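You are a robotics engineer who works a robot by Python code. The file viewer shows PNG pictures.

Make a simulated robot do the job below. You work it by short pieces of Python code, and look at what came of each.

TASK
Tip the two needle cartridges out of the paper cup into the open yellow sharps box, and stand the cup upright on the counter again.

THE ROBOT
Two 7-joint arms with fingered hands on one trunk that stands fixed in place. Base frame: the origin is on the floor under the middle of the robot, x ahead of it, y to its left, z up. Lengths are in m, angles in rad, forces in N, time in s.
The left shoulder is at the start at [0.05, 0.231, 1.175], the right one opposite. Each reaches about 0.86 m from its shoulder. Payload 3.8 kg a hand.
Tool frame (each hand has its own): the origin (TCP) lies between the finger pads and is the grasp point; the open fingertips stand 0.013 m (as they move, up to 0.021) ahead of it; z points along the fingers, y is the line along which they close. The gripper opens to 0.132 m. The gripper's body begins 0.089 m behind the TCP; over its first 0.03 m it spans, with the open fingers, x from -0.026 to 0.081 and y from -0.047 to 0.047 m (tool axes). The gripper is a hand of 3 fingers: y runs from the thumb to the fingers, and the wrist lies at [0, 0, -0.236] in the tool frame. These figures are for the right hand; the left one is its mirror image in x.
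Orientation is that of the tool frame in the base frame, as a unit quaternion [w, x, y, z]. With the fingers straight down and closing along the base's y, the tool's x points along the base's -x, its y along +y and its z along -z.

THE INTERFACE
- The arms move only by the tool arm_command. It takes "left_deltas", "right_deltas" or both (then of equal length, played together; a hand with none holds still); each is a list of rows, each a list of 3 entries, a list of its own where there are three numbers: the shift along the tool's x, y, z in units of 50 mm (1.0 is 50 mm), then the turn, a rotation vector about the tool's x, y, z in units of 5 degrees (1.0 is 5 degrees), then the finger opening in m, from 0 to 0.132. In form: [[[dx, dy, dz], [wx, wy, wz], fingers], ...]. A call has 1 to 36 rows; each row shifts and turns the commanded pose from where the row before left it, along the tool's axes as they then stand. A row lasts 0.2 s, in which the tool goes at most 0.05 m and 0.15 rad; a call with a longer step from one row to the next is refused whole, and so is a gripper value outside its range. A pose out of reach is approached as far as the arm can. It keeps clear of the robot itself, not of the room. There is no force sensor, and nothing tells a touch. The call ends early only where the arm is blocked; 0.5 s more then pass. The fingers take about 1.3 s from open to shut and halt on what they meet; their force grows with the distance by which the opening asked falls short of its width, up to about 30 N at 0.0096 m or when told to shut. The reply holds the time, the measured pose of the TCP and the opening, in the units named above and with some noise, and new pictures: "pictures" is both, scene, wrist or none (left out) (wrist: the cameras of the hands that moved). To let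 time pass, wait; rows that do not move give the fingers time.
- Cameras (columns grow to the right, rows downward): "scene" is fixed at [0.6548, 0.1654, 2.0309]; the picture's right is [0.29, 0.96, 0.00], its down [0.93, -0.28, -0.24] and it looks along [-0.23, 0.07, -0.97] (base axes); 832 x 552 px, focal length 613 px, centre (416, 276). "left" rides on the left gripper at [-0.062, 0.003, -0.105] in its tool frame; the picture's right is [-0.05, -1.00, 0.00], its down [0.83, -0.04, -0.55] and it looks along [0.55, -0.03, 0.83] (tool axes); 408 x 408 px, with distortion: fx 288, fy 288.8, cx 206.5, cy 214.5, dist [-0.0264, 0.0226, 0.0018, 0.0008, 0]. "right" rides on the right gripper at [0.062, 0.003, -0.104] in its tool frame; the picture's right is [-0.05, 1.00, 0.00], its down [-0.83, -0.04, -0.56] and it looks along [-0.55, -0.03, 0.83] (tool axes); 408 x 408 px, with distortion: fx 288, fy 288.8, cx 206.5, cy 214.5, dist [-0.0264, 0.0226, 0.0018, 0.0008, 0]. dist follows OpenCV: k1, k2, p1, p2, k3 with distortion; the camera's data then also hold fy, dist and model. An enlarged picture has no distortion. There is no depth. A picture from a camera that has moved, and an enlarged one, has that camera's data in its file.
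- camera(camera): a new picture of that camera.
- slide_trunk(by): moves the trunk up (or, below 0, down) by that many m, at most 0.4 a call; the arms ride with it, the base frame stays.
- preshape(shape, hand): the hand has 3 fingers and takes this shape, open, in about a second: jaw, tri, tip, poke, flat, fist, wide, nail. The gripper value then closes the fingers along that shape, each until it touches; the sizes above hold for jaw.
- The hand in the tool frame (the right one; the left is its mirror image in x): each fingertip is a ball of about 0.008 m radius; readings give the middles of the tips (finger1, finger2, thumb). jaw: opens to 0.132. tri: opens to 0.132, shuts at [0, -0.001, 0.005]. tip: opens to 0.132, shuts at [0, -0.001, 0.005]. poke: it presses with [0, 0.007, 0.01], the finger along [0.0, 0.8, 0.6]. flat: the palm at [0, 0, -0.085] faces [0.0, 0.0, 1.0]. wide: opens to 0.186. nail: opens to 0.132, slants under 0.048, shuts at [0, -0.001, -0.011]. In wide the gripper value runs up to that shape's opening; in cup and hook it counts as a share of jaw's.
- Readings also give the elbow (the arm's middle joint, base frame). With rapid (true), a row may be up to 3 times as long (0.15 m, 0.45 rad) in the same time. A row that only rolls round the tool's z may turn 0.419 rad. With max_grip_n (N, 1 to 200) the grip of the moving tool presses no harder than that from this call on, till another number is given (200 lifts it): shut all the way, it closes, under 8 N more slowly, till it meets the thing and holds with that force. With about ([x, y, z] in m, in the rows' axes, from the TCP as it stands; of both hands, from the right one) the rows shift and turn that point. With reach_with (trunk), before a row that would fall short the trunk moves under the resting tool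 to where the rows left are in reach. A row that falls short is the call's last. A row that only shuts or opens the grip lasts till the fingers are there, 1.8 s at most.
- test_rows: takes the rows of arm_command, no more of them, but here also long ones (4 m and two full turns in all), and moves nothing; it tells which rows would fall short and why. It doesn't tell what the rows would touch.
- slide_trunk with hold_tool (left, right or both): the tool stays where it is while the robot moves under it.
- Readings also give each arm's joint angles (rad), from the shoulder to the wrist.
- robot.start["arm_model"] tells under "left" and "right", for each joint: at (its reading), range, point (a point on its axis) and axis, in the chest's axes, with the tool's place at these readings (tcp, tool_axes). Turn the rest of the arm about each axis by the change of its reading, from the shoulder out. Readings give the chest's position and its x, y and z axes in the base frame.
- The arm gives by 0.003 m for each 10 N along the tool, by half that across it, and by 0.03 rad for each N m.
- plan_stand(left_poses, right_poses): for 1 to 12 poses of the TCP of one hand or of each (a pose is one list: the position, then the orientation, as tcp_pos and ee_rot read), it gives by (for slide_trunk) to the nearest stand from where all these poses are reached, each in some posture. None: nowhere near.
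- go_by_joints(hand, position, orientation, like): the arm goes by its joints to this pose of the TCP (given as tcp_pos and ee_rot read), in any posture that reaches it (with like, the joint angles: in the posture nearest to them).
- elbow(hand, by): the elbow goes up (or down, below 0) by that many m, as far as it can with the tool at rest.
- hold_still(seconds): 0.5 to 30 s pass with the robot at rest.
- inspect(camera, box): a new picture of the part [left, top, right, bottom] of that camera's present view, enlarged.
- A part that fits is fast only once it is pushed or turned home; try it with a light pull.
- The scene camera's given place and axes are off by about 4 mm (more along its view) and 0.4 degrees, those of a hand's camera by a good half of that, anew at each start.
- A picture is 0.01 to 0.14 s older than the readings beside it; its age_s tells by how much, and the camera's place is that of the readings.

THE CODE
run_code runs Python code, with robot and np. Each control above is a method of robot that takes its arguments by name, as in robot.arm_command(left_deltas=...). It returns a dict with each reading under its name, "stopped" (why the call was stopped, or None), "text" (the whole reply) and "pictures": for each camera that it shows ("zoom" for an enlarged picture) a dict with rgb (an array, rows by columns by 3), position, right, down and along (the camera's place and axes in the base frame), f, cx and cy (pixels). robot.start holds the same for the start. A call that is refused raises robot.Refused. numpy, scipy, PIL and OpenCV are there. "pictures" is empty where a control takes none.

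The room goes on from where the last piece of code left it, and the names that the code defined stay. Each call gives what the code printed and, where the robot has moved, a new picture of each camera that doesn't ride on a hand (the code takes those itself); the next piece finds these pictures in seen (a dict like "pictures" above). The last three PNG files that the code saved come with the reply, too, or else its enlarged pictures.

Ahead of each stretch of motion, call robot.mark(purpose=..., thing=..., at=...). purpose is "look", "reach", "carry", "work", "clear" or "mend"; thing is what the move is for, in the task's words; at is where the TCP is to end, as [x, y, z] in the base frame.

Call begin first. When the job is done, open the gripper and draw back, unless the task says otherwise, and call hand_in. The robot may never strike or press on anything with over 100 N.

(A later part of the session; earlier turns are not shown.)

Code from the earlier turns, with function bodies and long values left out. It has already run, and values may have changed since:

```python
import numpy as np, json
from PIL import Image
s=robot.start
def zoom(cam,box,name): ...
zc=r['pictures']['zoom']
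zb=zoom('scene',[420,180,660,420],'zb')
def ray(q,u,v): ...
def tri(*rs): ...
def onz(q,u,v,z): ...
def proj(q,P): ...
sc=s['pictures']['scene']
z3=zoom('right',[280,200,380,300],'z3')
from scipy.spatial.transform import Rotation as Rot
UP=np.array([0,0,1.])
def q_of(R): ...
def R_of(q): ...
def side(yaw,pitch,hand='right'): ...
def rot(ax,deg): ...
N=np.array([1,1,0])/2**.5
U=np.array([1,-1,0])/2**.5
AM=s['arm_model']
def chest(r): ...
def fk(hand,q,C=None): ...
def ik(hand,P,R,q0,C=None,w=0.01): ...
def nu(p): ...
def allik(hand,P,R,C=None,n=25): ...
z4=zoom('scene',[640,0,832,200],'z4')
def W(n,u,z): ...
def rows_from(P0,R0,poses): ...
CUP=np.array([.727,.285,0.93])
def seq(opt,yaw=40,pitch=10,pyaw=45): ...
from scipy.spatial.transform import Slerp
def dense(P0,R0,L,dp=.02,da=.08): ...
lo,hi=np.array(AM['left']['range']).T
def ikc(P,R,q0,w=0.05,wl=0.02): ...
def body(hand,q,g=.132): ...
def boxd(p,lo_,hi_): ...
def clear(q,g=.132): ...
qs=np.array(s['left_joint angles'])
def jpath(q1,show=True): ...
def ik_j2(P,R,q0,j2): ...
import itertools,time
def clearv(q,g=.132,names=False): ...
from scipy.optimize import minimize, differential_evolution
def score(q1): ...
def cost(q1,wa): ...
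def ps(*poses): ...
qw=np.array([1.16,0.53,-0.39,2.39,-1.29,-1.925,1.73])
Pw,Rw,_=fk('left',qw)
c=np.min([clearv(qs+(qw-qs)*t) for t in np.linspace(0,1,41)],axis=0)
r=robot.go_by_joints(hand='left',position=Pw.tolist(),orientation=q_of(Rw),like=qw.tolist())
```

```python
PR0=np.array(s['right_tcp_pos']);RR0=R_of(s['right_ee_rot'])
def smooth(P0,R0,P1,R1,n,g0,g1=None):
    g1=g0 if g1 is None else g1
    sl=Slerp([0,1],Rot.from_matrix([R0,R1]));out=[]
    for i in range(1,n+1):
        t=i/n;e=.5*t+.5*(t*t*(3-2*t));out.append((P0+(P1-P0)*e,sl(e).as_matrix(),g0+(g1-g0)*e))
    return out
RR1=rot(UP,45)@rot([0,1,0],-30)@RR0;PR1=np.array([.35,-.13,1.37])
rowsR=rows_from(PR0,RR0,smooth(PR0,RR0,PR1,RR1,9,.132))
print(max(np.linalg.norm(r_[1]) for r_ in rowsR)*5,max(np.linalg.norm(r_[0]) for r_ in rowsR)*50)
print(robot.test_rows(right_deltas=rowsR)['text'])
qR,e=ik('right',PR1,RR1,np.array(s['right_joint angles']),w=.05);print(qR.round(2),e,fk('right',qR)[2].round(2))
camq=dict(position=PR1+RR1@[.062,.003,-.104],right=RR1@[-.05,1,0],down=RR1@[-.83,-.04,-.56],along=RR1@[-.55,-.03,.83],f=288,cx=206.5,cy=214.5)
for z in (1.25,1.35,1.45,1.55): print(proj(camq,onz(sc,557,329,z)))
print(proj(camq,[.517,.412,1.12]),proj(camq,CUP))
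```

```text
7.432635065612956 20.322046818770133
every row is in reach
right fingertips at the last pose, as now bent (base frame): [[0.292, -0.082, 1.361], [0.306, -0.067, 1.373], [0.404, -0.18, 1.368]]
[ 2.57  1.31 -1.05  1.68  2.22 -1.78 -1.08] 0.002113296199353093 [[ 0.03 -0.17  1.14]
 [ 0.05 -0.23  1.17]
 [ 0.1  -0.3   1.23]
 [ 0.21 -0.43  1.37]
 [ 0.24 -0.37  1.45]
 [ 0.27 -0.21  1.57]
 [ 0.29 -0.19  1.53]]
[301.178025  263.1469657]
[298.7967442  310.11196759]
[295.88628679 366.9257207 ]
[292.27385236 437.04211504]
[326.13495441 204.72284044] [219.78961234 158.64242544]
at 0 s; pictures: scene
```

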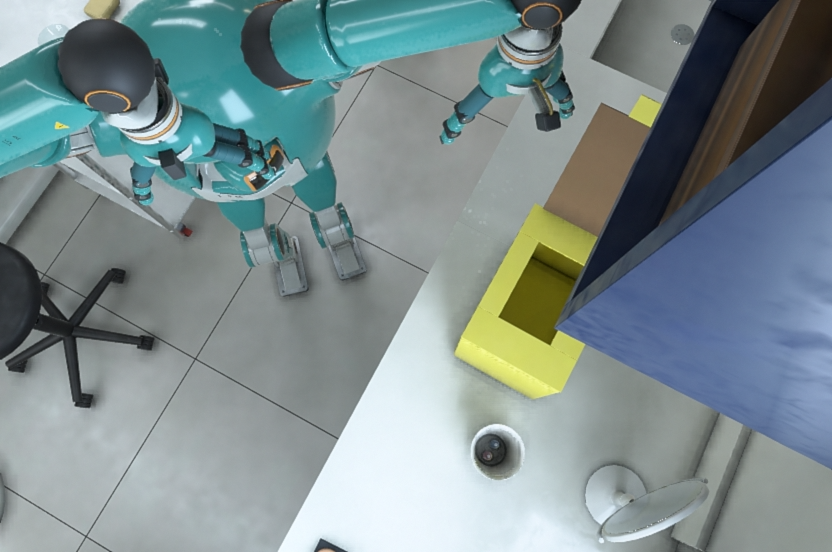

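```python
RR1=rot(UP,52)@rot([0,1,0],-28)@RR0;PR1=np.array([.345,-.10,1.37])
rowsR=rows_from(PR0,RR0,smooth(PR0,RR0,PR1,RR1,9,.132))
assert 'every row' in robot.test_rows(right_deltas=rowsR)['text']
robot.mark(purpose='look',thing='wall cabinet over the sharps box (and make room for the left arm)',at=PR1.tolist())
r=robot.arm_command(right_deltas=rowsR);print(r['text'])
def cam(c,name=None):
    q=robot.camera(camera=c)['pictures'][c];im=Image.fromarray(q['rgb'])
    if c!='scene': im=im.resize((816,816),Image.BICUBIC)
    im.save((name or c)+'.png');return q
r1=cam('right')
zr2=zoom('right',[160,130,360,330],'zr2')
```

```text
time_s: 2.3
left_tcp_pos: [0.3348, 0.3795, 1.3477]
left_ee_rot: [0.001, 0.0, 1.0, 0.0]
left_finger_gap: 0.132
left_shape: jaw
left_fingertips: [[-0.0125, 0.0743, 0.0047], [0.0125, 0.0736, 0.005], [-0.0003, -0.075, 0.0045]]
left_joint angles: [2.89, 0.237, 1.709, 1.347, -2.48, -2.012, 0.389]
left_elbow: [0.2198, 0.1492, 1.4378]
right_tcp_pos: [0.3456, -0.0975, 1.3721]
right_ee_rot: [0.216, -0.428, 0.871, 0.106]
right_finger_gap: 0.1317
right_shape: jaw
right_fingertips: [[0.0122, 0.0741, 0.0051], [-0.0121, 0.0737, 0.0047], [-0.0001, -0.0753, 0.0033]]
right_joint angles: [2.552, 1.199, -1.002, 1.623, 2.232, -1.803, -1.138]
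right_elbow: [0.2354, -0.4045, 1.3798]
right joints allow a turn about the tool's z of: [4.363, -1.92]
trunk travel left (down, up): [-0.441, 0.041]
chest position: [0.0155, 0.0007, 1.144]
chest axes: [[0.9551, 0.0, -0.2962], [0.0, 1.0, 0.0], [0.2962, 0.0, 0.9551]]
zr2 (408, 408, 3) {'position': array([ 0.28  , -0.1784,  1.4358]), 'right': array([-0.7609,  0.6484,  0.0241]), 'down': array([0.3249, 0.3487, 0.8791]), 'along': array([ 0.5616,  0.6767, -0.476 ]), 'f': 584.2, 'cx': 94.6, 'cy': 173.0, 'age_s': 0.023}
at 2 s; pictures: scene, right.png, zr2.png
```

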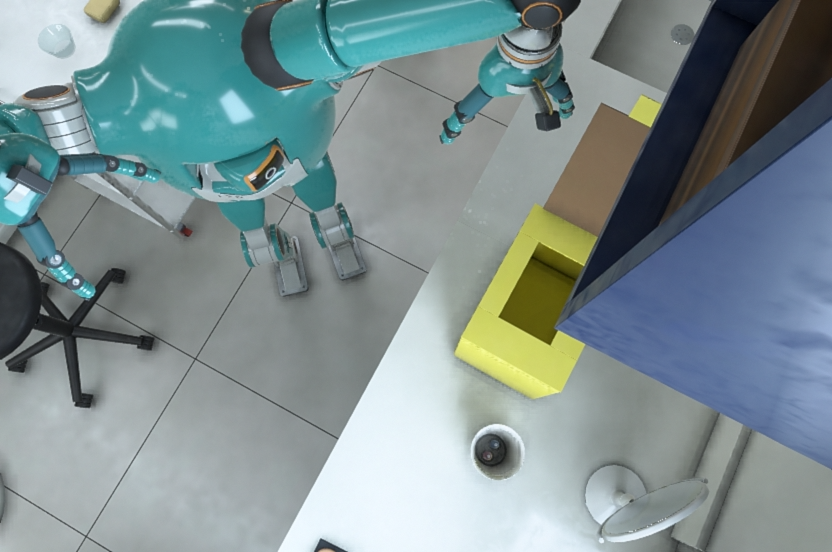

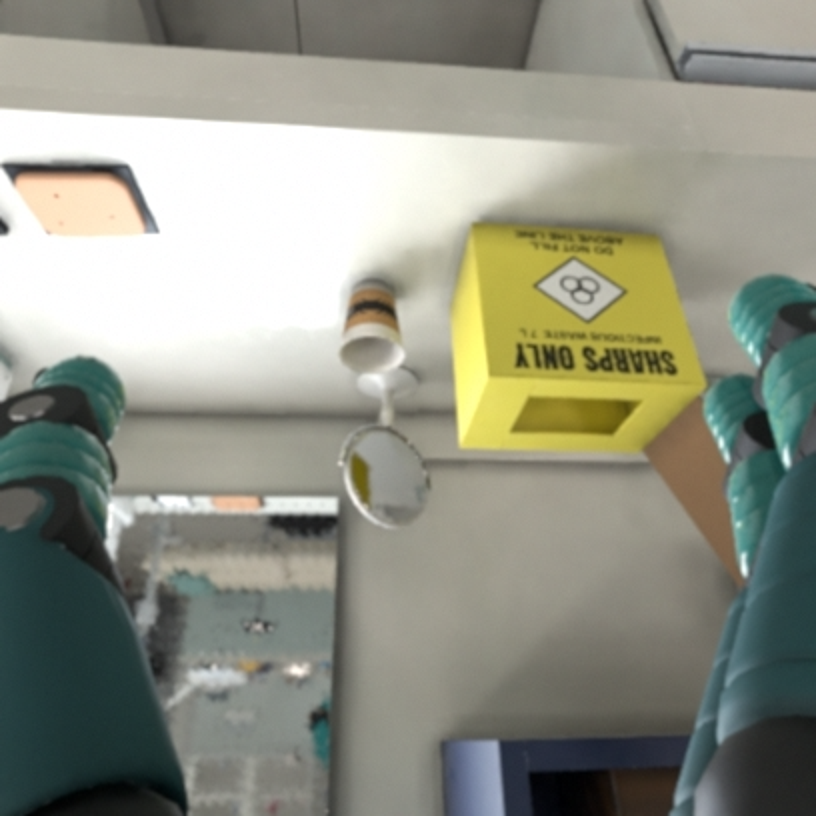

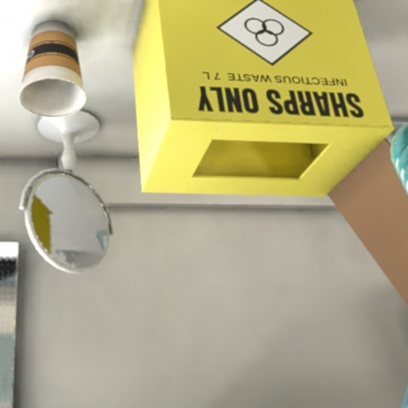

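```python
import cv2
def und(q,u,v):
    K=np.array([[q['f'],0,q['cx']],[0,q['fy'],q['cy']],[0,0,1]]);p=cv2.undistortPoints(np.array([[[u,v]]],float),K,np.array(q['dist']),P=K)[0,0];return p
def rayd(q,u,v): return ray(q,*und(q,u,v))
def pr(nm,t): print(nm,t[0],nu(t[0]),t[1])
pr('cab corner',tri(ray(zb,450,341),rayd(r1,249.5,370)))
for nm,a,b in [('hole FL',(413,143),(329,144)),('hole FR',(320,315),(212,140)),('hole BR',(441,380),(193,176)),('top FR',(235,361),(171,120)),('top BR',(463,489),(142,192)),('top FL',(405,54),(393,128))]:
    pr(nm,tri(ray(zb,*a),ray(zr2,*b)))
print('hole BL',nu(onz(zr2,298,178,1.12)))
pr('cup',tri(ray(zc,407,285),ray(zr2,53,97),ray(z3,221,280)))
def onn(o,d,n): return o+d*(n-o@N)/(d@N)
print('flap back edge',[nu(onn(*ray(zr2,*uv),.73)) for uv in [(329,194),(408,303)]],nu(onn(*rayd(r1,370,290),.73)))
for n in (.59,.6,.61): print('flap tip',nu(onn(*ray(z4,196,284),n)),nu(onn(*ray(zb,423,65),n)))
zr3=zoom('right',[200,330,360,408],'zr3')
l0=cam('left')
```

```text
cab corner [0.6025 0.3224 1.4373] [0.654 0.198 1.437] [0.0017, 0.0017]
hole FL [0.4364 0.435  1.0978] [6.160e-01 1.000e-03 1.098e+00] [0.0039, 0.0039]
hole FR [0.5311 0.3346 1.0982] [0.612 0.139 1.098] [0.003, 0.003]
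hole BR [0.5953 0.3981 1.0952] [0.702 0.139 1.095] [0.0028, 0.0028]
top FR [0.5434 0.2708 1.0972] [0.576 0.193 1.097] [0.0025, 0.0025]
top BR [0.6664 0.3869 1.0972] [0.745 0.198 1.097] [0.0027, 0.0027]
top FL [0.3721 0.4528 1.0957] [ 0.583 -0.057  1.096] [0.0033, 0.0033]
hole BL [0.657 0.03  1.12 ]
cup [0.729  0.2834 0.9715] [0.716 0.315 0.972] [0.0027, 0.0027, 0.0008]
flap back edge [array([ 0.73 , -0.044,  1.103]), array([ 0.73 , -0.11 ,  1.248])] [ 0.73  -0.127  1.276]
flap tip [0.59  0.079 1.631] [0.59  0.103 1.47 ]
flap tip [ 0.6   -0.187  1.232] [ 0.6   -0.139  0.911]
flap tip [ 0.61  -0.452  0.833] [ 0.61  -0.381  0.352]
zr3 (408, 408, 3) {'position': array([ 0.28  , -0.1784,  1.4358]), 'right': array([-0.7609,  0.6484,  0.0241]), 'down': array([0.3249, 0.3487, 0.8791]), 'along': array([ 0.5616,  0.6767, -0.476 ]), 'f': 731.0, 'cx': 16.6, 'cy': -142.4, 'age_s': 0.023}
at 2 s; pictures: zr3.png, left.png
```

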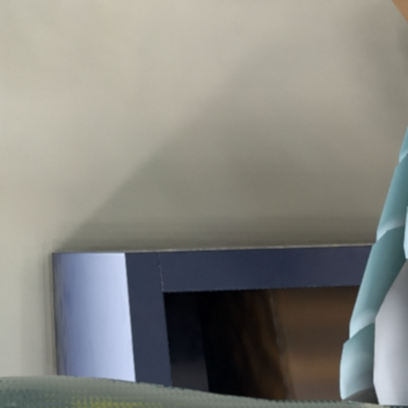

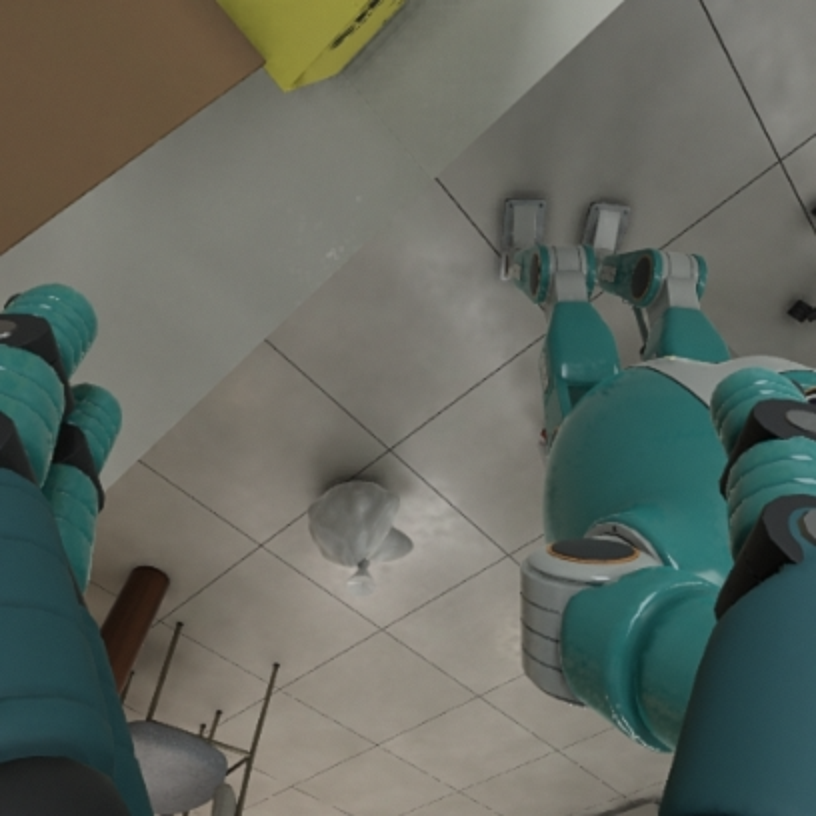

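```python
cur=r;C0=chest(cur);qs=np.array(cur['left_joint angles']);qs=np.clip(qs,lo,hi)
RB=body('right',cur['right_joint angles']);RBp=np.array([p for p,_,_ in RB]);RBr=np.array([a for _,a,_ in RB])
mL=AM['left'];AX=np.array(mL['axis']);AX/=np.linalg.norm(AX,axis=1)[:,None];PT=np.array(mL['point'])
def fkv(Q):
    n=len(Q);R=np.tile(np.eye(3),(n,1,1));t=np.zeros((n,3));pts=[]
    for i in range(7):
        pts.append(R@PT[i]+t);a=AX[i];K=np.array([[0,-a[2],a[1]],[a[2],0,-a[0]],[-a[1],a[0],0]]);th=(Q[:,i]-mL['at'][i])[:,None,None]
        Ri=np.eye(3)+np.sin(th)*K+(1-np.cos(th))*(K@K);t=np.einsum('nij,nj->ni',R,PT[i]-Ri@PT[i])+t;R=R@Ri
    P=R@np.array(mL['tcp'])+t;Rt=R@np.array(mL['tool_axes']).T
    return C0[0]+P@C0[1].T,C0[1]@Rt,C0[0]+np.stack(pts,1)@C0[1].T
def handpts(g):
    L=[((0,0,z),.047) for z in(-.236,-.2,-.16,-.12)]+[((-.062,0,-.105),.026)]
    for x,sy in((.012,1),(-.012,1),(0,-1)):
        for t in np.linspace(0,1,5): L.append(((x,sy*(.035+t*(g/2+.008-.035)),-.09+.098*t),.013))
    return np.array([a for a,_ in L]),np.array([a for _,a in L])
NM=['box','flap','cab','counter','right','torso','cup','mirror']
def clr(Q,g=.132):
    P,R,pts=fkv(Q);hp,hr=handpts(g)
    up_=[pts[:,1]+(pts[:,3]-pts[:,1])*t for t in np.linspace(0,1,6)];fo=[pts[:,3]+(pts[:,5]-pts[:,3])*t for t in np.linspace(0,1,7)]
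    p=np.concatenate([np.stack(up_+fo,1),P[:,None]+np.einsum('nij,kj->nki',R,hp)],1);rr=np.r_[[.06]*6,[.05]*7,hr]
    pn=np.stack([p@N,p@U,p[...,2]],-1)
    bd=lambda x,a,b:(np.linalg.norm(np.maximum(np.maximum(np.array(a)-x,x-np.array(b)),0),axis=-1)-rr).min(1)
    e=np.array([-.425,.905]);f_=np.array([.905,.425]);w=pn[...,1:]-[-.044,1.1];pf=np.stack([pn[...,0],w@e,w@f_],-1)
    return np.stack([bd(pn,[.574,-.06,.86],[.752,.198,1.1]),bd(pf,[.59,0,-.008],[.75,.235,.008]),bd(pn,[.645,-.7,1.43],[1.1,.205,2.2]),bd(pn,[.46,-1,0],[1.1,1.5,.865]),
      (np.linalg.norm(p[:,:,None]-RBp,axis=-1)-rr[:,None]-RBr).min((1,2)),
      np.minimum((np.linalg.norm(p[:,5:]-[0,0,1.13],axis=-1)-rr[5:]-.17).min(1),(np.linalg.norm(p[:,5:]-[-.02,0,.95],axis=-1)-rr[5:]-.14).min(1)),
      bd(pn,[.67,.268,.86],[.762,.36,.975]),bd(pn,[.86,.2,.86],[1.05,.4,1.2])],1),P,R,pts
def segm(a,b,n=21):
    Q=a+(b-a)*np.linspace(0,1,n)[:,None];c,P,R,pts=clr(Q)
    d=P[-1]-P[0];tt=np.clip((P-P[0])@d/(d@d+1e-9),0,1);dev=np.linalg.norm(P-P[0]-tt[:,None]*d,axis=1).max()
    sink=min(P[0,2],P[-1,2])-P[:,2].min();ln=np.linalg.norm(np.diff(P,axis=0),axis=1).sum()
    an=np.arccos(np.clip((np.einsum('nij,nij->n',R[1:],R[:-1])-1)/2,-1,1)).sum()
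    return c[1:].min(0),dev,sink,ln,an
print(dict(zip(NM,clr(qs[None])[0][0].round(3))))
print('refused path',segm(qs,qw))
Rg=side(42,10,'left');CUP=np.array([.728,.284,.923])
Ppre=W(.585,.32,1.0)
qpre,e=ik_j2(Ppre,Rg,np.array([.9,.1,-.2,1.65,2.1,1.4,-.7]),.15);print(qpre.round(2),e,clr(qpre[None])[0].round(3))
need=np.array([.06,.06,.06,.06,.06,.03,.05,.06])
def pen(m): return 30*np.maximum(need-m[0],0).sum()+20*max(m[1]-.16,0)+20*max(m[2]-.02,0)+m[3]+.15*m[4]
def c2(v): return pen(segm(qs,v))+pen(segm(v,qpre))
t0=time.time()
o=differential_evolution(c2,list(zip(lo+.12,hi-.12)),popsize=12,maxiter=110,seed=1,tol=1e-4,polish=False)
print(o.x.round(2),o.fun,time.time()-t0);print(segm(qs,o.x));print(segm(o.x,qpre));print(nu(fk('left',o.x)[0]),fk('left',o.x)[1].round(2))
```

```text
{'box': np.float64(0.228), 'flap': np.float64(0.05), 'cab': np.float64(0.068), 'counter': np.float64(0.343), 'right': np.float64(0.14), 'torso': np.float64(0.175), 'cup': np.float64(0.477), 'mirror': np.float64(0.412)}
refused path (array([0.04642351, 0.0086134 , 0.0306996 , 0.05476695, 0.1354896 ,
       0.12483406, 0.24989872, 0.3098991 ]), np.float64(0.13429308940538726), np.float64(0.0), np.float64(0.4127694221770222), np.float64(3.2361791700441183))
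[ 1.02  0.15 -0.45  1.61  2.23  1.67 -0.53] 4.224286425381831e-11 [[0.035 0.243 0.372 0.053 0.308 0.177 0.066 0.248]]
[ 2.85  0.01  1.14  1.02 -0.95 -1.89  2.48] 3.2375737884822278 68.34625101089478
(array([0.23838785, 0.05951115, 0.06009719, 0.34259208, 0.07974491,
       0.12892246, 0.46549501, 0.39903988]), np.float64(0.06875558115112197), np.float64(0.0), np.float64(0.43679507701081005), np.float64(1.7734562367772027))
(array([0.03540548, 0.21147399, 0.06073194, 0.05274737, 0.06013847,
       0.1327968 , 0.06625658, 0.21098079]), np.float64(0.1599966975035606), np.float64(0.0), np.float64(0.9455498991801615), np.float64(4.127536468151394))
[0.408 0.269 1.601] [[-0.35 -0.3   0.89]
 [-0.91  0.36 -0.23]
 [-0.25 -0.89 -0.39]]
at 2 s; pictures: none, as the robot has not moved
```

```python
Ppre=W(.58,.35,1.07)
qpre,e=ik_j2(Ppre,Rg,np.array([.9,.1,-.2,1.65,2.1,1.4,-.7]),.02);print(qpre.round(2),e,clr(qpre[None])[0].round(3))
need=np.array([.055,.05,.055,.055,.06,.03,.05,.06])
def pen(m): return 30*np.maximum(need-m[0],0).sum()+20*max(m[1]-.17,0)+20*max(m[2]-.02,0)+m[3]+.2*m[4]
def c2(v): return pen(segm(qs,v,17))+pen(segm(v,qpre,17))
t0=time.time();sols=[]
for x0 in ([1.2,.1,-.1,1.7,0,-.3,1.3],[1.3,.2,-.5,2.,-1,-1.5,1.8],[1.5,.2,-.6,1.8,-.8,-.6,1.],[1.8,.2,-.3,2.,-1.5,-.6,1.],[1.3,.1,-.5,1.9,.5,-.1,.5],[2.2,.1,.5,1.5,-1,-1.5,2.],[1.4,.3,-.8,1.8,-.3,0,1.8]):
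    o=minimize(c2,x0,bounds=list(zip(lo+.1,hi-.1)),method='Powell',options=dict(maxfev=1200))
    a,b=segm(qs,o.x),segm(o.x,qpre);P,R,_=fk('left',o.x);sols.append(o.x)
    print(o.x.round(2),round(o.fun,2),nu(P),R[:,2].round(2),round(time.time()-t0));print('    ',a[0].round(3),np.round(a[1:],2));print('    ',b[0].round(3),np.round(b[1:],2))
```

```text
[ 1.17  0.02 -0.3   1.53  2.15  1.64 -0.68] 1.608489111381704e-12 [[0.065 0.254 0.325 0.086 0.24  0.165 0.102 0.253]]
[ 1.89 -0.1   0.88  1.34  0.17 -1.08  0.44] 4.17 [0.593 0.463 1.412] [ 0.88 -0.42  0.2 ] 4
     [ 0.169  0.056 -0.013  0.252  0.094  0.141  0.329  0.225] [0.14 0.   0.61 2.1 ]
     [0.065 0.243 0.056 0.086 0.202 0.142 0.102 0.214] [0.14 0.   0.61 2.48]
[ 1.14 -0.3  -0.55  1.86 -0.8  -1.47  1.92] 4.68 [0.306 0.458 1.159] [ 1.   -0.05 -0.06] 11
     [0.198 0.035 0.033 0.168 0.059 0.066 0.329 0.276] [0.17 0.   0.75 2.94]
     [0.065 0.254 0.232 0.086 0.056 0.072 0.102 0.253] [0.2  0.   0.85 3.75]
[ 1.16  0.17 -0.34  2.   -1.72 -0.66  1.46] 5.59 [0.389 0.268 1.408] [0.3  0.11 0.95] 17
     [0.111 0.011 0.009 0.056 0.118 0.164 0.258 0.389] [0.17 0.02 0.76 3.77]
     [0.056 0.222 0.171 0.057 0.059 0.165 0.102 0.253] [0.18 0.   0.79 3.63]
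[ 1.25  0.05 -0.22  2.06 -1.51 -0.6   0.89] 5.53 [0.389 0.237 1.458] [0.32 0.19 0.93] 22
     [0.135 0.012 0.004 0.088 0.104 0.146 0.273 0.381] [0.17 0.02 0.7  3.34]
     [0.058 0.24  0.165 0.086 0.055 0.148 0.102 0.253] [0.17 0.   0.77 3.54]
[ 1.7  -0.23  0.58  1.84  0.93  0.3  -1.1 ] 4.96 [0.535 0.109 1.545] [0.13 0.59 0.8 ] 25
     [ 0.202  0.056 -0.014  0.217  0.087  0.116  0.344  0.251] [0.2  0.   0.68 3.32]
     [0.065 0.254 0.053 0.086 0.158 0.119 0.102 0.236] [0.07 0.   0.56 1.51]
[ 2.37 -0.1   0.79  1.27 -0.7  -1.91  2.35] 3.01 [0.473 0.356 1.459] [ 0.87 -0.12 -0.48] 33
     [0.233 0.057 0.048 0.334 0.054 0.119 0.439 0.345] [0.08 0.   0.45 1.66]
     [0.065 0.244 0.103 0.086 0.065 0.122 0.102 0.233] [0.18 0.   0.84 4.15]
[ 0.5  -0.18 -0.2   2.08  0.06 -0.38 -1.18] 6.55 [0.417 0.379 1.084] [ 0.89 -0.32  0.34] 34
     [0.053 0.033 0.007 0.092 0.111 0.047 0.135 0.108] [0.27 0.   0.89 3.33]
     [0.059 0.254 0.221 0.086 0.179 0.052 0.102 0.252] [0.15 0.   0.42 2.83]
at 2 s; pictures: none, as the robot has not moved
```

```python
HC=W(.657,.071,1.097)
def hv(h): return np.array([np.cos(np.radians(h)),np.sin(np.radians(h)),0])
def pourpose(head,th,yaw,pit,lip,h=.05,rr=.045):
    d=hv(head);T=rot(np.cross(UP,d),th);return lip-T@(d*rr+UP*h),T@side(yaw,pit,'left')
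def cupclear(P,R,pit):
    a=R@side(0,pit,'left').T@UP;e1=np.cross(a,R[:,2]);e1/=np.linalg.norm(e1);e2=np.cross(a,e1)
    p=np.array([P+a*hh+rr*(np.cos(t)*e1+np.sin(t)*e2) for hh,rr in((.05,.046),(-.06,.031)) for t in np.linspace(0,6.28,24)]);pn=np.c_[p@N,p@U,p[:,2]]
    return round(float(((pn[:,1:]-[-.044,1.1])@[.905,.425]).min()),3),round(float(pn[:,2].min()-1.097),3)
for nm,heads,q00 in (('A',(135,115,100),[1.2,0,.4,2.1,-.8,-1.2,2.8]),('B',(-45,-25,-65),[1.,.2,.3,2.3,-.8,-1.6,0])):
  for head in heads:
    for pit in (0,12):
      for yaw in ((0,15,30,45) if nm=='A' else (25,35,45)):
        lip=HC-hv(head)*(.03 if nm=='A' else .015)+UP*.03;out=[]
        for th in (90,130):
            P,R=pourpose(head,th,yaw,pit,lip);ok=[]
            for j2 in (-.3,-.1,.1,.3,.5):
                q,e=ik_j2(P,R,np.array(q00),j2)
                if e<.01 and min((q-lo).min(),(hi-q).min())>.06:
                    c=clr(q[None],.08)[0][0];ok.append((j2,round(float(min(c[3],9)),3),round(float(c[1]),3)))
            out.append((ok,cupclear(P,R,pit)[0]))
        if out[1][0]: print(nm,head,pit,yaw,out)
```

```text
A 135 0 0 [([(-0.3, 0.062, 0.1), (-0.1, 0.049, 0.1), (0.1, 0.035, 0.1), (0.3, 0.021, 0.1), (0.5, -0.001, 0.1)], 0.142), ([(-0.3, 0.104, 0.122), (-0.1, 0.08, 0.122), (0.1, 0.055, 0.122), (0.3, 0.017, 0.122), (0.5, 0.01, 0.122)], 0.119)]
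A 135 0 15 [([], 0.142), ([(-0.3, 0.128, 0.11), (-0.1, 0.097, 0.11), (0.1, 0.059, 0.11), (0.3, 0.017, 0.11), (0.5, 0.005, 0.11)], 0.119)]
A 135 12 0 [([(-0.1, 0.049, 0.079), (0.1, 0.035, 0.079), (0.3, 0.024, 0.079), (0.5, 0.012, 0.079)], 0.142), ([(-0.3, 0.085, 0.099), (-0.1, 0.064, 0.099), (0.1, 0.045, 0.099), (0.3, 0.023, 0.099), (0.5, -0.006, 0.099)], 0.119)]
A 135 12 15 [([(-0.3, 0.102, 0.082)], 0.142), ([(-0.3, 0.111, 0.087), (-0.1, 0.089, 0.087), (0.1, 0.062, 0.087), (0.3, 0.028, 0.087), (0.5, -0.006, 0.087)], 0.119)]
A 115 0 45 [([(-0.3, 0.173, 0.105), (-0.1, 0.11, 0.105)], 0.136), ([(-0.3, 0.271, 0.049)], 0.114)]
A 100 0 45 [([(-0.3, 0.25, 0.096)], 0.126), ([(0.1, 0.274, 0.028), (0.3, 0.274, 0.028)], 0.106)]
B -45 0 25 [([(-0.3, 0.21, 0.035), (-0.1, 0.122, 0.035), (0.1, 0.067, 0.035)], 0.008), ([(-0.3, 0.175, 0.057), (-0.1, 0.112, 0.057), (0.1, 0.067, 0.057), (0.3, 0.046, 0.057)], 0.069)]
B -45 0 35 [([(0.3, 0.012, 0.034), (0.5, 0.003, 0.034)], 0.008), ([(-0.3, 0.159, 0.057), (-0.1, 0.099, 0.057), (0.1, 0.052, 0.057), (0.3, 0.023, 0.057), (0.5, 0.024, 0.057)], 0.068)]
B -45 0 45 [([], 0.008), ([(-0.3, 0.15, 0.057), (-0.1, 0.095, 0.057), (0.1, 0.048, 0.057), (0.3, 0.012, 0.057), (0.5, -0.0, 0.057)], 0.069)]
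B -45 12 25 [([(-0.3, 0.182, 0.033), (-0.1, 0.112, 0.033), (0.1, 0.063, 0.033), (0.3, 0.037, 0.033)], 0.008), ([(-0.3, 0.16, 0.057), (-0.1, 0.102, 0.057), (0.1, 0.057, 0.057), (0.3, 0.033, 0.057)], 0.069)]
B -45 12 35 [([(-0.3, 0.155, 0.033), (-0.1, 0.096, 0.033), (0.1, 0.048, 0.033), (0.3, 0.016, 0.033), (0.5, 0.011, 0.033)], 0.008), ([(-0.3, 0.152, 0.056), (-0.1, 0.097, 0.056), (0.1, 0.05, 0.056), (0.3, 0.017, 0.056), (0.5, 0.015, 0.056)], 0.068)]
B -45 12 45 [([(-0.3, 0.149, 0.033), (-0.1, 0.098, 0.033), (0.1, 0.053, 0.033), (0.3, 0.014, 0.033), (0.5, -0.006, 0.033)], 0.008), ([(-0.3, 0.15, 0.057), (-0.1, 0.102, 0.057), (0.1, 0.056, 0.057), (0.3, 0.015, 0.057), (0.5, -0.005, 0.057)], 0.069)]
B -25 0 25 [([(-0.3, 0.252, 0.048), (-0.1, 0.179, 0.048)], 0.012), ([(-0.3, 0.278, 0.073), (-0.1, 0.182, 0.073), (0.1, 0.138, 0.073)], 0.072)]
B -25 0 35 [([(-0.3, 0.21, 0.044), (-0.1, 0.138, 0.044), (0.1, 0.092, 0.044)], 0.012), ([(-0.3, 0.215, 0.068), (-0.1, 0.146, 0.068), (0.1, 0.106, 0.068)], 0.072)]
B -25 0 45 [([(-0.3, 0.172, 0.041), (-0.1, 0.11, 0.041), (0.1, 0.064, 0.041)], 0.012), ([(-0.3, 0.181, 0.063), (-0.1, 0.12, 0.063), (0.1, 0.079, 0.063)], 0.072)]
B -25 12 25 [([(-0.3, 0.252, 0.047), (-0.1, 0.176, 0.047)], 0.012), ([(-0.3, 0.27, 0.073), (-0.1, 0.171, 0.073), (0.1, 0.127, 0.073)], 0.072)]
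B -25 12 35 [([(-0.3, 0.208, 0.043), (-0.1, 0.138, 0.043), (0.1, 0.094, 0.043)], 0.012), ([(-0.3, 0.204, 0.067), (-0.1, 0.136, 0.067), (0.1, 0.096, 0.067)], 0.072)]
B -25 12 45 [([(-0.3, 0.174, 0.04), (-0.1, 0.113, 0.04), (0.1, 0.069, 0.04)], 0.012), ([(-0.3, 0.173, 0.063), (-0.1, 0.113, 0.063), (0.1, 0.072, 0.063), (0.3, 0.056, 0.063)], 0.072)]
B -65 0 45 [([(-0.3, 0.143, -0.022), (-0.1, 0.081, -0.022), (0.1, 0.062, -0.022), (0.3, 0.051, -0.022), (0.5, 0.044, -0.022)], 0.012), ([(-0.1, 0.084, 0.002), (0.1, 0.055, 0.002), (0.3, 0.038, 0.002), (0.5, 0.021, 0.002)], 0.072)]
B -65 12 25 [([(0.5, -0.007, 0.017)], 0.012), ([(-0.1, 0.095, 0.051), (0.1, 0.055, 0.051), (0.3, 0.02, 0.051), (0.5, -0.007, 0.051)], 0.072)]
B -65 12 35 [([(-0.1, 0.096, 0.009), (0.1, 0.066, 0.009), (0.3, 0.039, 0.009), (0.5, 0.011, 0.009)], 0.012), ([(-0.1, 0.097, 0.032), (0.1, 0.066, 0.032), (0.3, 0.039, 0.032), (0.5, 0.011, 0.032)], 0.072)]
B -65 12 45 [([(-0.3, 0.116, 0.0), (-0.1, 0.089, 0.0), (0.1, 0.067, 0.0), (0.3, 0.052, 0.0), (0.5, 0.032, 0.0)], 0.012), ([(-0.3, 0.123, 0.014), (-0.1, 0.085, 0.014), (0.1, 0.064, 0.014), (0.3, 0.05, 0.014), (0.5, 0.032, 0.014)], 0.072)]
at 2 s; pictures: none, as the robot has not moved
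```

```python
keep=np.where((RBp[:,1]>-.25)&(RBp[:,0]>.2))[0][::2];RBp0,RBr0=RBp,RBr;RBp,RBr=RBp0[keep],RBr0[keep]+.005
def segb(A,B,n=15):
    m=len(A);Q=A[:,None]+(B-A)[:,None]*np.linspace(0,1,n)[None,:,None];c,P,R,pts=clr(Q.reshape(-1,7))
    c=c.reshape(m,n,-1);P=P.reshape(m,n,3);R=R.reshape(m,n,3,3)
    d=P[:,-1]-P[:,0];w=P-P[:,:1];tt=np.clip(np.einsum('mnk,mk->mn',w,d)/((d*d).sum(1)[:,None]+1e-9),0,1);dev=np.linalg.norm(w-tt[...,None]*d[:,None],axis=2).max(1)
    sink=np.minimum(P[:,0,2],P[:,-1,2])-P[...,2].min(1);ln=np.linalg.norm(np.diff(P,axis=1),axis=2).sum(1)
    an=np.arccos(np.clip((np.einsum('mnij,mnij->mn',R[:,1:],R[:,:-1])-1)/2,-1,1)).sum(1)
    return 30*np.maximum(need-c[:,1:].min(1),0).sum(1)+20*np.maximum(dev-.16,0)+20*np.maximum(sink-.02,0)+ln+.25*an
def cem(mu,sd,it=28,m=220,seed=0):
    g=np.random.default_rng(seed);mu=np.array(mu,float);C=np.diag(np.full(7,sd**2));best=(99,None)
    for i in range(it):
        X=np.clip(g.multivariate_normal(mu,C,m),lo+.1,hi-.1);f=segb(np.tile(qs,(m,1)),X)+segb(X,np.tile(qpre,(m,1)));k=np.argsort(f)[:25]
        if f[k[0]]<best[0]: best=(f[k[0]],X[k[0]])
        D=X[k]-mu;C=.4*C+.6*D.T@D/25;mu=X[k].mean(0)
    return best
t0=time.time();sols=[]
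for x0 in ([1.89,-.1,.7,1.6,.17,-1.08,.44],[1.4,0,0,1.9,.5,-.8,.5],[2.37,-.1,.79,1.27,-.7,-1.9,2.3],[1.6,0,.2,2.,1.2,-.5,0]):
    f,x=cem(x0,.45);a,b=segm(qs,x),segm(x,qpre);P,R,_=fk('left',x);sols.append(x)
    print(x.round(2),round(f,2),nu(P),R[:,2].round(2),round(time.time()-t0));print('    ',a[0].round(3),np.round(a[1:],2));print('    ',b[0].round(3),np.round(b[1:],2))
```

```text
[ 2.05 -0.3   1.2   1.91  0.63 -1.91  0.77] 3.04 [0.393 0.319 1.445] [ 0.38 -0.85  0.37] 10
     [0.194 0.065 0.04  0.307 0.06  0.095 0.347 0.24 ] [0.16 0.02 0.54 2.31]
     [0.065 0.229 0.055 0.086 0.151 0.1   0.102 0.223] [0.16 0.   0.75 3.12]
[ 2.05 -0.3   1.2   1.91  0.63 -1.91  0.77] 3.04 [0.394 0.319 1.445] [ 0.38 -0.85  0.37] 21
     [0.194 0.065 0.04  0.306 0.06  0.095 0.347 0.24 ] [0.16 0.02 0.54 2.31]
     [0.065 0.229 0.055 0.086 0.151 0.1   0.102 0.223] [0.16 0.   0.75 3.12]
[ 2.87  0.06  1.17  1.18 -0.93 -1.91  2.07] 2.74 [0.433 0.213 1.62 ] [ 0.92 -0.28 -0.28] 32
     [0.236 0.058 0.054 0.343 0.088 0.137 0.466 0.393] [0.06 0.   0.4  1.66]
     [0.065 0.234 0.056 0.086 0.06  0.139 0.102 0.227] [0.16 0.   0.93 4.02]
[ 2.04 -0.3   1.89  1.23  1.43 -1.42 -0.41] 3.11 [0.569 0.353 1.371] [ 0.23 -0.07  0.97] 43
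     [0.066 0.084 0.035 0.227 0.064 0.098 0.16  0.23 ] [0.13 0.02 0.68 3.45]
     [0.055 0.245 0.056 0.086 0.174 0.104 0.102 0.131] [0.16 0.   0.53 1.98]
at 2 s; pictures: none, as the robot has not moved
```

```python
def cem2(mu,sd,it=45,m=260,seed=0):
    g=np.random.default_rng(seed);mu=np.array(mu,float);C=np.diag(np.full(14,sd**2));best=(99,None)
    for i in range(it):
        X=np.clip(g.multivariate_normal(mu,C,m),np.r_[lo,lo]+.1,np.r_[hi,hi]-.1)
        f=segb(np.tile(qs,(m,1)),X[:,:7],10)+segb(X[:,:7],X[:,7:],10)+segb(X[:,7:],np.tile(qpre,(m,1)),10);k=np.argsort(f)[:35]
        if f[k[0]]<best[0]: best=(f[k[0]],X[k[0]])
        D=X[k]-mu;C=.5*C+.5*D.T@D/35;mu=X[k].mean(0)
    return best
t0=time.time();sol3=[]
for x0 in ([2.4,-.1,.9,1.4,-1,-1.8,1.8, 1.4,0,-.1,1.5,.8,-.1,.5],[1.5,0,.2,1.8,-.7,-1.7,1.8, 1.3,0,-.2,1.7,1.5,.1,-.2],[2.4,-.3,2.2,1.4,-1,-.6,.8, 1.7,-.3,1.4,1.2,1.2,.3,-.8]):
    f,x=cem2(x0,.35);sol3.append(x);print(round(f,2),round(time.time()-t0))
    for a_,b_ in ((qs,x[:7]),(x[:7],x[7:]),(x[7:],qpre)):
        a=segm(a_,b_);P,R,_=fk('left',b_);print('   ',b_.round(2),nu(P),R[:,2].round(2),a[0].round(3),np.round(a[1:],2))
```

```text
1.83 23
    [ 2.04 -0.3   1.13  2.05 -1.02 -1.91  0.24] [0.578 0.201 1.208] [ 0.76  0.02 -0.65] [0.093 0.053 0.055 0.304 0.06  0.095 0.243 0.205] [0.02 0.   0.29 0.99]
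    [ 0.75 -0.3   0.26  1.72  1.12  0.08 -0.26] [0.6   0.338 1.086] [0.87 0.17 0.46] [0.054 0.206 0.109 0.067 0.156 0.051 0.104 0.171] [0.16 0.   0.41 2.  ]
    [ 1.17  0.02 -0.3   1.53  2.15  1.64 -0.68] [0.58 0.35 1.07] [ 0.73  0.66 -0.17] [0.055 0.254 0.274 0.074 0.256 0.057 0.101 0.202] [0.05 0.   0.14 1.09]
1.83 46
    [ 2.04 -0.3   1.13  2.09 -0.97 -1.91  0.22] [0.577 0.2   1.218] [ 0.8  0.  -0.6] [0.099 0.053 0.055 0.305 0.06  0.095 0.251 0.207] [0.03 0.   0.28 1.05]
    [ 0.75 -0.3   0.26  1.73  1.11  0.07 -0.27] [0.598 0.338 1.087] [0.87 0.16 0.46] [0.054 0.202 0.097 0.068 0.157 0.051 0.107 0.179] [0.15 0.   0.41 1.94]
    [ 1.17  0.02 -0.3   1.53  2.15  1.64 -0.68] [0.58 0.35 1.07] [ 0.73  0.66 -0.17] [0.056 0.254 0.272 0.074 0.256 0.057 0.101 0.205] [0.05 0.   0.14 1.1 ]
1.85 70
    [ 2.01 -0.3   1.08  2.11 -0.96 -1.91  0.15] [0.577 0.197 1.223] [ 0.81  0.03 -0.58] [0.097 0.053 0.055 0.298 0.061 0.095 0.25  0.209] [0.03 0.   0.28 1.1 ]
    [ 0.73 -0.3   0.26  1.73  1.15  0.04 -0.39] [0.596 0.341 1.074] [0.89 0.14 0.44] [0.055 0.205 0.097 0.06  0.159 0.049 0.103 0.189] [0.15 0.   0.42 1.93]
    [ 1.17  0.02 -0.3   1.53  2.15  1.64 -0.68] [0.58 0.35 1.07] [ 0.73  0.66 -0.17] [0.057 0.254 0.277 0.069 0.256 0.055 0.101 0.206] [0.06 0.   0.13 1.11]
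at 2 s; pictures: none, as the robot has not moved
```

```python
l2=np.r_[lo,lo]+.1;h2=np.r_[hi,hi]-.1;l2[1]=-.2;l2[8]=-.12;l2[7]=.95;l2[12]=.35
def cem2(mu,sd,it=45,m=260,seed=0):
    g=np.random.default_rng(seed);mu=np.array(mu,float);C=np.diag(np.full(14,sd**2));best=(99,None)
    for i in range(it):
        X=np.clip(g.multivariate_normal(mu,C,m),l2,h2)
        f=segb(np.tile(qs,(m,1)),X[:,:7],10)+segb(X[:,:7],X[:,7:],12)+segb(X[:,7:],np.tile(qpre,(m,1)),8);k=np.argsort(f)[:35]
        if f[k[0]]<best[0]: best=(f[k[0]],X[k[0]])
        D=X[k]-mu;C=.5*C+.5*D.T@D/35;mu=X[k].mean(0)
    return best
sol4=[]
for sd in (.25,.4):
    f,x=cem2(np.clip(sol3[0],l2,h2),sd);sol4.append(x);print(round(f,2))
    for a_,b_ in ((qs,x[:7]),(x[:7],x[7:]),(x[7:],qpre)):
        a=segm(a_,b_);P,R,_=fk('left',b_);print('   ',b_.round(2),nu(P),R[:,2].round(2),a[0].round(3),np.round(a[1:],2))
x=sol4[0]
for a_,b_ in ((qs,x[:7]),(x[:7],x[7:]),(x[7:],qpre)):
    for t in np.linspace(.2,1,5):
        P,R,pts=fk('left',a_+(b_-a_)*t);print(nu(P),R[:,2].round(2),(-R[:,0]).round(2),pts[3].round(2),pts[5].round(2))
```

```text
1.96
    [ 2.22 -0.18  1.14  1.68 -1.01 -1.91  0.02] [0.579 0.259 1.3  ] [ 0.76 -0.05 -0.65] [0.164 0.055 0.055 0.331 0.059 0.113 0.306 0.224] [0.03 0.   0.31 1.22]
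    [ 0.95 -0.12  0.22  1.53  1.14  0.35 -0.31] [0.649 0.343 1.15 ] [0.78 0.3  0.55] [0.055 0.24  0.054 0.072 0.111 0.116 0.11  0.167] [0.16 0.   0.42 2.1 ]
    [ 1.17  0.02 -0.3   1.53  2.15  1.64 -0.68] [0.58 0.35 1.07] [ 0.73  0.66 -0.17] [0.054 0.254 0.234 0.076 0.256 0.121 0.102 0.17 ] [0.03 0.   0.15 1.05]
1.96
    [ 2.2  -0.19  1.11  1.7  -0.99 -1.91  0.02] [0.577 0.262 1.301] [ 0.77 -0.05 -0.63] [0.164 0.055 0.055 0.33  0.06  0.112 0.306 0.226] [0.04 0.   0.32 1.25]
    [ 0.95 -0.12  0.21  1.54  1.15  0.35 -0.34] [0.646 0.342 1.154] [0.78 0.3  0.55] [0.055 0.241 0.056 0.074 0.115 0.115 0.114 0.171] [0.16 0.   0.42 2.08]
    [ 1.17  0.02 -0.3   1.53  2.15  1.64 -0.68] [0.58 0.35 1.07] [ 0.73  0.66 -0.17] [0.055 0.254 0.23  0.078 0.256 0.121 0.102 0.173] [0.02 0.   0.15 1.06]
[0.535 0.022 1.33 ] [ 0.16  0.02 -0.99] [ 0.98 -0.09  0.16] [0.25 0.13 1.4 ] [0.36 0.36 1.56]
[0.561 0.077 1.317] [ 0.33  0.04 -0.94] [ 0.92 -0.22  0.31] [0.28 0.11 1.37] [0.37 0.33 1.54]
[0.581 0.135 1.309] [ 0.49  0.05 -0.87] [ 0.82 -0.37  0.44] [0.3  0.09 1.32] [0.39 0.3  1.51]
[0.588 0.196 1.304] [ 0.64  0.03 -0.77] [ 0.65 -0.55  0.52] [0.32 0.07 1.28] [0.4  0.27 1.48]
[0.579 0.259 1.3  ] [ 0.76 -0.05 -0.65] [ 0.42 -0.72  0.56] [0.32 0.06 1.23] [0.41 0.24 1.45]
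[0.649 0.323 1.341] [ 0.97  0.03 -0.24] [ 0.14 -0.87  0.48] [0.34 0.08 1.16] [0.46 0.22 1.4 ]
[0.652 0.379 1.368] [ 0.98 -0.05  0.18] [-0.12 -0.91  0.39] [0.35 0.1  1.09] [0.5  0.21 1.33]
[0.628 0.402 1.354] [ 0.86 -0.11  0.49] [-0.33 -0.86  0.39] [0.33 0.12 1.02] [0.52 0.19 1.24]
[0.623 0.385 1.286] [0.76 0.01 0.65] [-0.45 -0.71  0.54] [0.3  0.14 0.95] [0.53 0.17 1.13]
[0.649 0.343 1.15 ] [0.78 0.3  0.55] [-0.38 -0.47  0.8 ] [0.25 0.17 0.89] [0.52 0.15 1.02]
[0.644 0.331 1.169] [0.73 0.44 0.52] [-0.39 -0.35  0.85] [0.26 0.17 0.9 ] [0.52 0.12 1.05]
[0.638 0.327 1.165] [0.72 0.56 0.41] [-0.35 -0.21  0.91] [0.27 0.17 0.91] [0.51 0.09 1.07]
[0.628 0.332 1.144] [0.73 0.64 0.24] [-0.25 -0.07  0.96] [0.28 0.17 0.92] [0.51 0.06 1.09]
[0.609 0.342 1.11 ] [0.75 0.66 0.04] [-0.09  0.04  1.  ] [0.29 0.17 0.93] [0.5  0.03 1.1 ]
[0.58 0.35 1.07] [ 0.73  0.66 -0.17] [0.13 0.12 0.98] [0.3  0.17 0.94] [0.48 0.01 1.11]
at 2 s; pictures: none, as the robot has not moved
```

```python
V1,V2=sol4[0][:7].copy(),sol4[0][7:].copy()
def gj(q,purpose='reach',thing='paper cup'):
    P,R,_=fk('left',q);robot.mark(purpose=purpose,thing=thing,at=P.round(3).tolist())
    r=robot.go_by_joints(hand='left',position=P.tolist(),orientation=q_of(R),like=[float(a) for a in q]);return r
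def show(r):
    for k in ('stopped','time_s','left_tcp_pos','left_ee_rot','left_finger_gap','left_joint angles','left_elbow','chest position','trunk travel left (down, up)'): print(k,r.get(k))
    print([l for l in r['text'].split('\n') if not l.startswith(('left_','right_','chest','time','trunk'))], 'nu',nu(r['left_tcp_pos']),'elbow',nu(r['left_elbow']))
cur=gj(V1);show(cur);print(V1.round(2))
```

```text
stopped None
time_s 5.3
left_tcp_pos [0.5935, 0.2271, 1.2982]
left_ee_rot [0.395, 0.364, 0.832, 0.139]
left_finger_gap 0.132
left_joint angles [2.416, -0.236, 1.433, 1.688, -1.194, -1.716, -0.079]
left_elbow [0.2907, 0.0323, 1.2735]
chest position [0.0152, 0.0007, 1.1444]
trunk travel left (down, up) [-0.441, 0.041]
[] nu [0.58  0.259 1.298] elbow [0.228 0.183 1.274]
[ 2.22 -0.18  1.14  1.68 -1.01 -1.91  0.02]
at 5 s; pictures: scene
```

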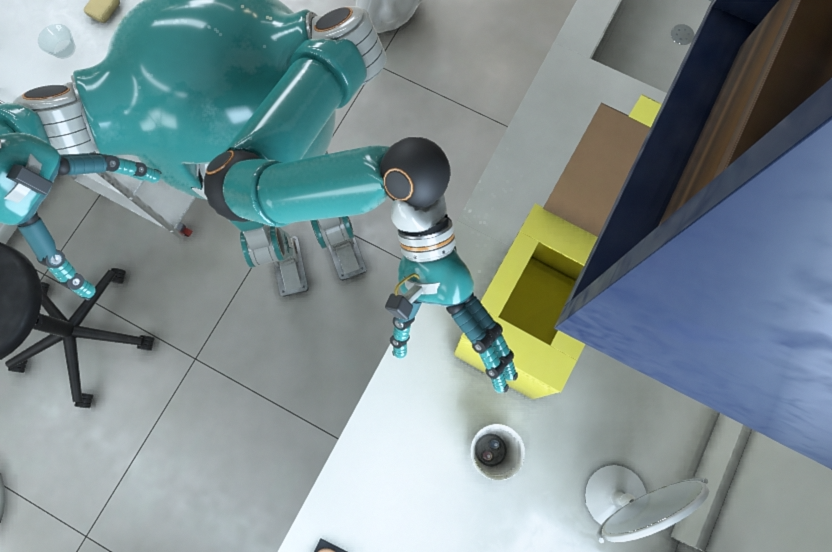

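```python
l1=cam('left')
C0=chest(cur);qs=np.array(cur['left_joint angles']);print(fk('left',qs)[0])
l7=lo+.25;h7=hi-.25;l7[1]=-.1;l7[0]=.95;l7[5]=.4
def cem1(mu,sd,it=30,m=220,seed=0):
    g=np.random.default_rng(seed);mu=np.array(mu,float);C=np.diag(np.full(7,sd**2));best=(99,None)
    for i in range(it):
        X=np.clip(g.multivariate_normal(mu,C,m),l7,h7);f=segb(np.tile(qs,(m,1)),X)+segb(X,np.tile(qpre,(m,1)),8);k=np.argsort(f)[:25]
        if f[k[0]]<best[0]: best=(f[k[0]],X[k[0]])
        D=X[k]-mu;C=.4*C+.6*D.T@D/25;mu=X[k].mean(0)
    return best
for sd in (.25,.5):
    f,x=cem1(V2,sd);a,b=segm(qs,x),segm(x,qpre);P,R,_=fk('left',x)
    print(x.round(2),round(f,2),nu(P),R[:,2].round(2));print('    ',a[0].round(3),np.round(a[1:],2));print('    ',b[0].round(3),np.round(b[1:],2))
    for dj in (-.1,.1,.2,.35):
        q,e=ik_j2(P,R,x,x[1]+dj);a=segm(qs,q);print('       var',q.round(2),round(e,3),a[0].round(3),np.round(a[1:3],2))
```

```text
[0.59399238 0.22652562 1.29824435]
[ 1.83 -0.1   0.92  0.65  0.55  0.4  -0.52] 1.91 [0.701 0.489 1.312] [0.84 0.32 0.43]
     [0.144 0.265 0.049 0.235 0.051 0.098 0.24  0.193] [0.16 0.   0.46 1.76]
     [0.054 0.243 0.112 0.087 0.221 0.144 0.103 0.137] [0.14 0.   0.43 1.33]
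       var [ 2.02 -0.16  1.57  0.66 -0.51  0.39  0.01] 0.011 [0.162 0.279 0.059 0.277 0.05  0.097 0.24  0.192] [0.05 0.  ]
       var [ 1.75  0.    0.48  0.64  1.14  0.51 -0.73] 0.0 [0.129 0.242 0.042 0.213 0.052 0.099 0.24  0.193] [0.25 0.  ]
       var [ 1.72  0.1   0.14  0.64  1.51  0.62 -0.78] 0.0 [0.117 0.223 0.04  0.205 0.052 0.1   0.238 0.193] [0.31 0.  ]
       var [ 1.73  0.25 -0.34  0.64  1.96  0.78 -0.74] 0.0 [0.101 0.196 0.032 0.209 0.052 0.101 0.237 0.193] [0.4 0. ]
[ 1.84 -0.1   0.92  0.65  0.55  0.4  -0.53] 1.91 [0.702 0.488 1.313] [0.84 0.33 0.43]
     [0.144 0.265 0.049 0.236 0.051 0.098 0.241 0.193] [0.16 0.   0.46 1.77]
     [0.054 0.243 0.111 0.087 0.22  0.144 0.103 0.136] [0.14 0.   0.43 1.32]
       var [ 2.02 -0.16  1.57  0.66 -0.5   0.39  0.  ] 0.012 [0.162 0.279 0.059 0.278 0.05  0.097 0.241 0.192] [0.05 0.  ]
       var [ 1.75  0.    0.49  0.64  1.14  0.51 -0.74] 0.0 [0.129 0.242 0.042 0.214 0.052 0.099 0.241 0.193] [0.25 0.  ]
       var [ 1.72  0.1   0.15  0.64  1.51  0.62 -0.79] 0.0 [0.117 0.223 0.04  0.205 0.052 0.1   0.239 0.193] [0.31 0.  ]
       var [ 1.73  0.25 -0.33  0.64  1.96  0.78 -0.75] 0.0 [0.101 0.196 0.032 0.209 0.052 0.101 0.237 0.193] [0.4 0. ]
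at 5 s; pictures: left.png
```

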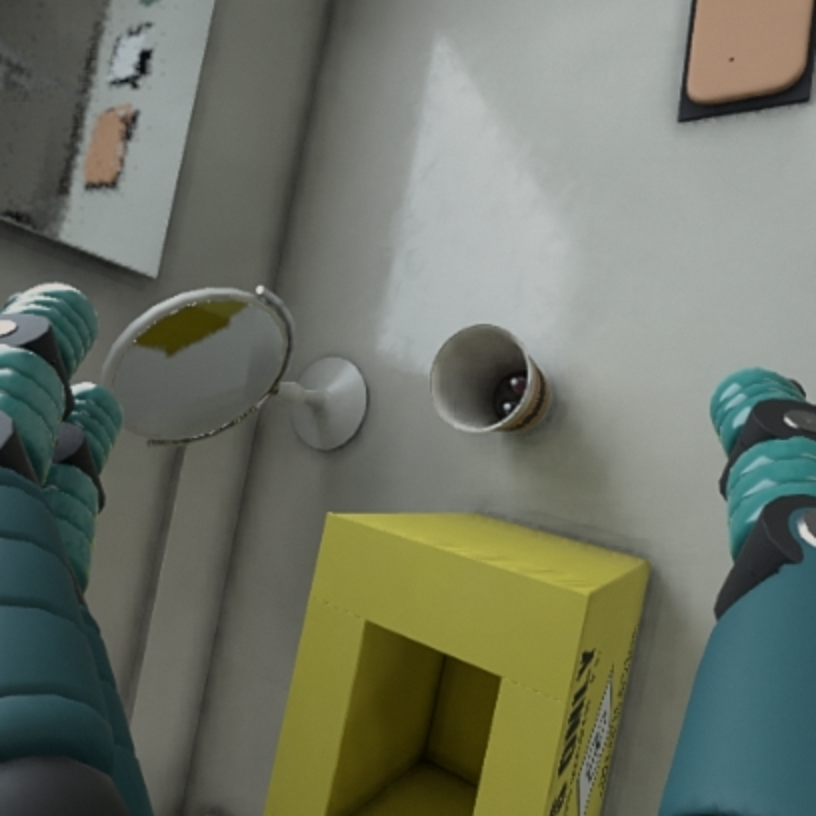

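```python
Pc=np.array(cur['left_tcp_pos']);Rc=R_of(cur['left_ee_rot'])
def tail(last=135):
    L=[(Ppre,Rg,.11),(CUP-Rg[:,2]*.09,Rg,.11),(CUP,Rg,.11),(CUP+UP*.26,Rg,.11)]
    for th in (45,90,last):
        P,R=pourpose(135,th,42,10,HC+U*.035+UP*(.03 if th>80 else .08));L.append((P,R,.11))
    return L
def tr(L): return robot.test_rows(left_deltas=rows_from(Pc,Rc,L))['text'].split('\n')[0][:260]
print('direct',tr(tail()))
cands={'V2':[V2],'ext':[x],'ext2':[np.array([1.7,-.05,.7,.8,.3,-.1,-.3]),np.array([1.3,0,0,1.0,1.7,.7,-.6])]}
for k,qq in cands.items():
    print(k,tr([(fk('left',q)[0],fk('left',q)[1],.12) for q in qq]+tail()))
    path=[];a_=qs
    for b_ in qq+[qpre]:
        path+=[(fk('left',a_+(b_-a_)*t)[0],fk('left',a_+(b_-a_)*t)[1],.12) for t in np.linspace(0,1,8)[1:]];a_=b_
    print(k,'dense',len(path),tr(path+tail()[1:]))
P,R,_=fk('left',V2)
for dj in (0,.1,.2,.35):
    q,e=ik_j2(P,R,V2,V2[1]+dj);a=segm(qs,q);print('  V2 var',q.round(2),round(e,3),a[0].round(3),np.round(a[1:3],2))
print(segm(qs,qpre))
```

```text
direct left hand would fall short: row 7 (row 7: joint 2, 7 at its end (1 is at the shoulder); short by 0.037 m and 0.593 rad; another posture of the arm reaches the last pose; with reach_with the robot looks for a place from which the rows are in reach)
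V2 every row is in reach
V2 dense 14 every row is in reach
ext left hand would fall short: row 8 (row 8: joint 2, 7 at its end (1 is at the shoulder); short by 0.037 m and 0.593 rad; another posture of the arm reaches the last pose; with reach_with the robot looks for a place from which the rows are in reach)
ext dense 14 every row is in reach
ext2 every row is in reach
ext2 dense 21 every row is in reach
  V2 var [ 0.95 -0.12  0.22  1.53  1.14  0.35 -0.31] 0.0 [0.051 0.237 0.029 0.073 0.061 0.099 0.111 0.167] [0.16 0.  ]
  V2 var [ 0.94 -0.02  0.1   1.53  1.33  0.45 -0.4 ] 0.0 [0.052 0.228 0.014 0.064 0.062 0.1   0.111 0.167] [0.18 0.  ]
  V2 var [ 0.93  0.08 -0.02  1.53  1.47  0.56 -0.44] 0.0 [0.055 0.218 0.001 0.055 0.062 0.101 0.111 0.167] [0.2 0. ]
  V2 var [ 0.95  0.23 -0.18  1.53  1.63  0.72 -0.44] 0.0 [ 0.055  0.2   -0.013  0.031  0.062  0.103  0.111  0.167] [0.23 0.  ]
(array([0.06528256, 0.24708029, 0.00313498, 0.086538  , 0.05818822,
       0.10007077, 0.10256149, 0.23208692]), np.float64(0.3276483418742093), np.float64(0.0), np.float64(1.0022678472918651), np.float64(3.8580109519882666))
at 5 s; pictures: scene
```

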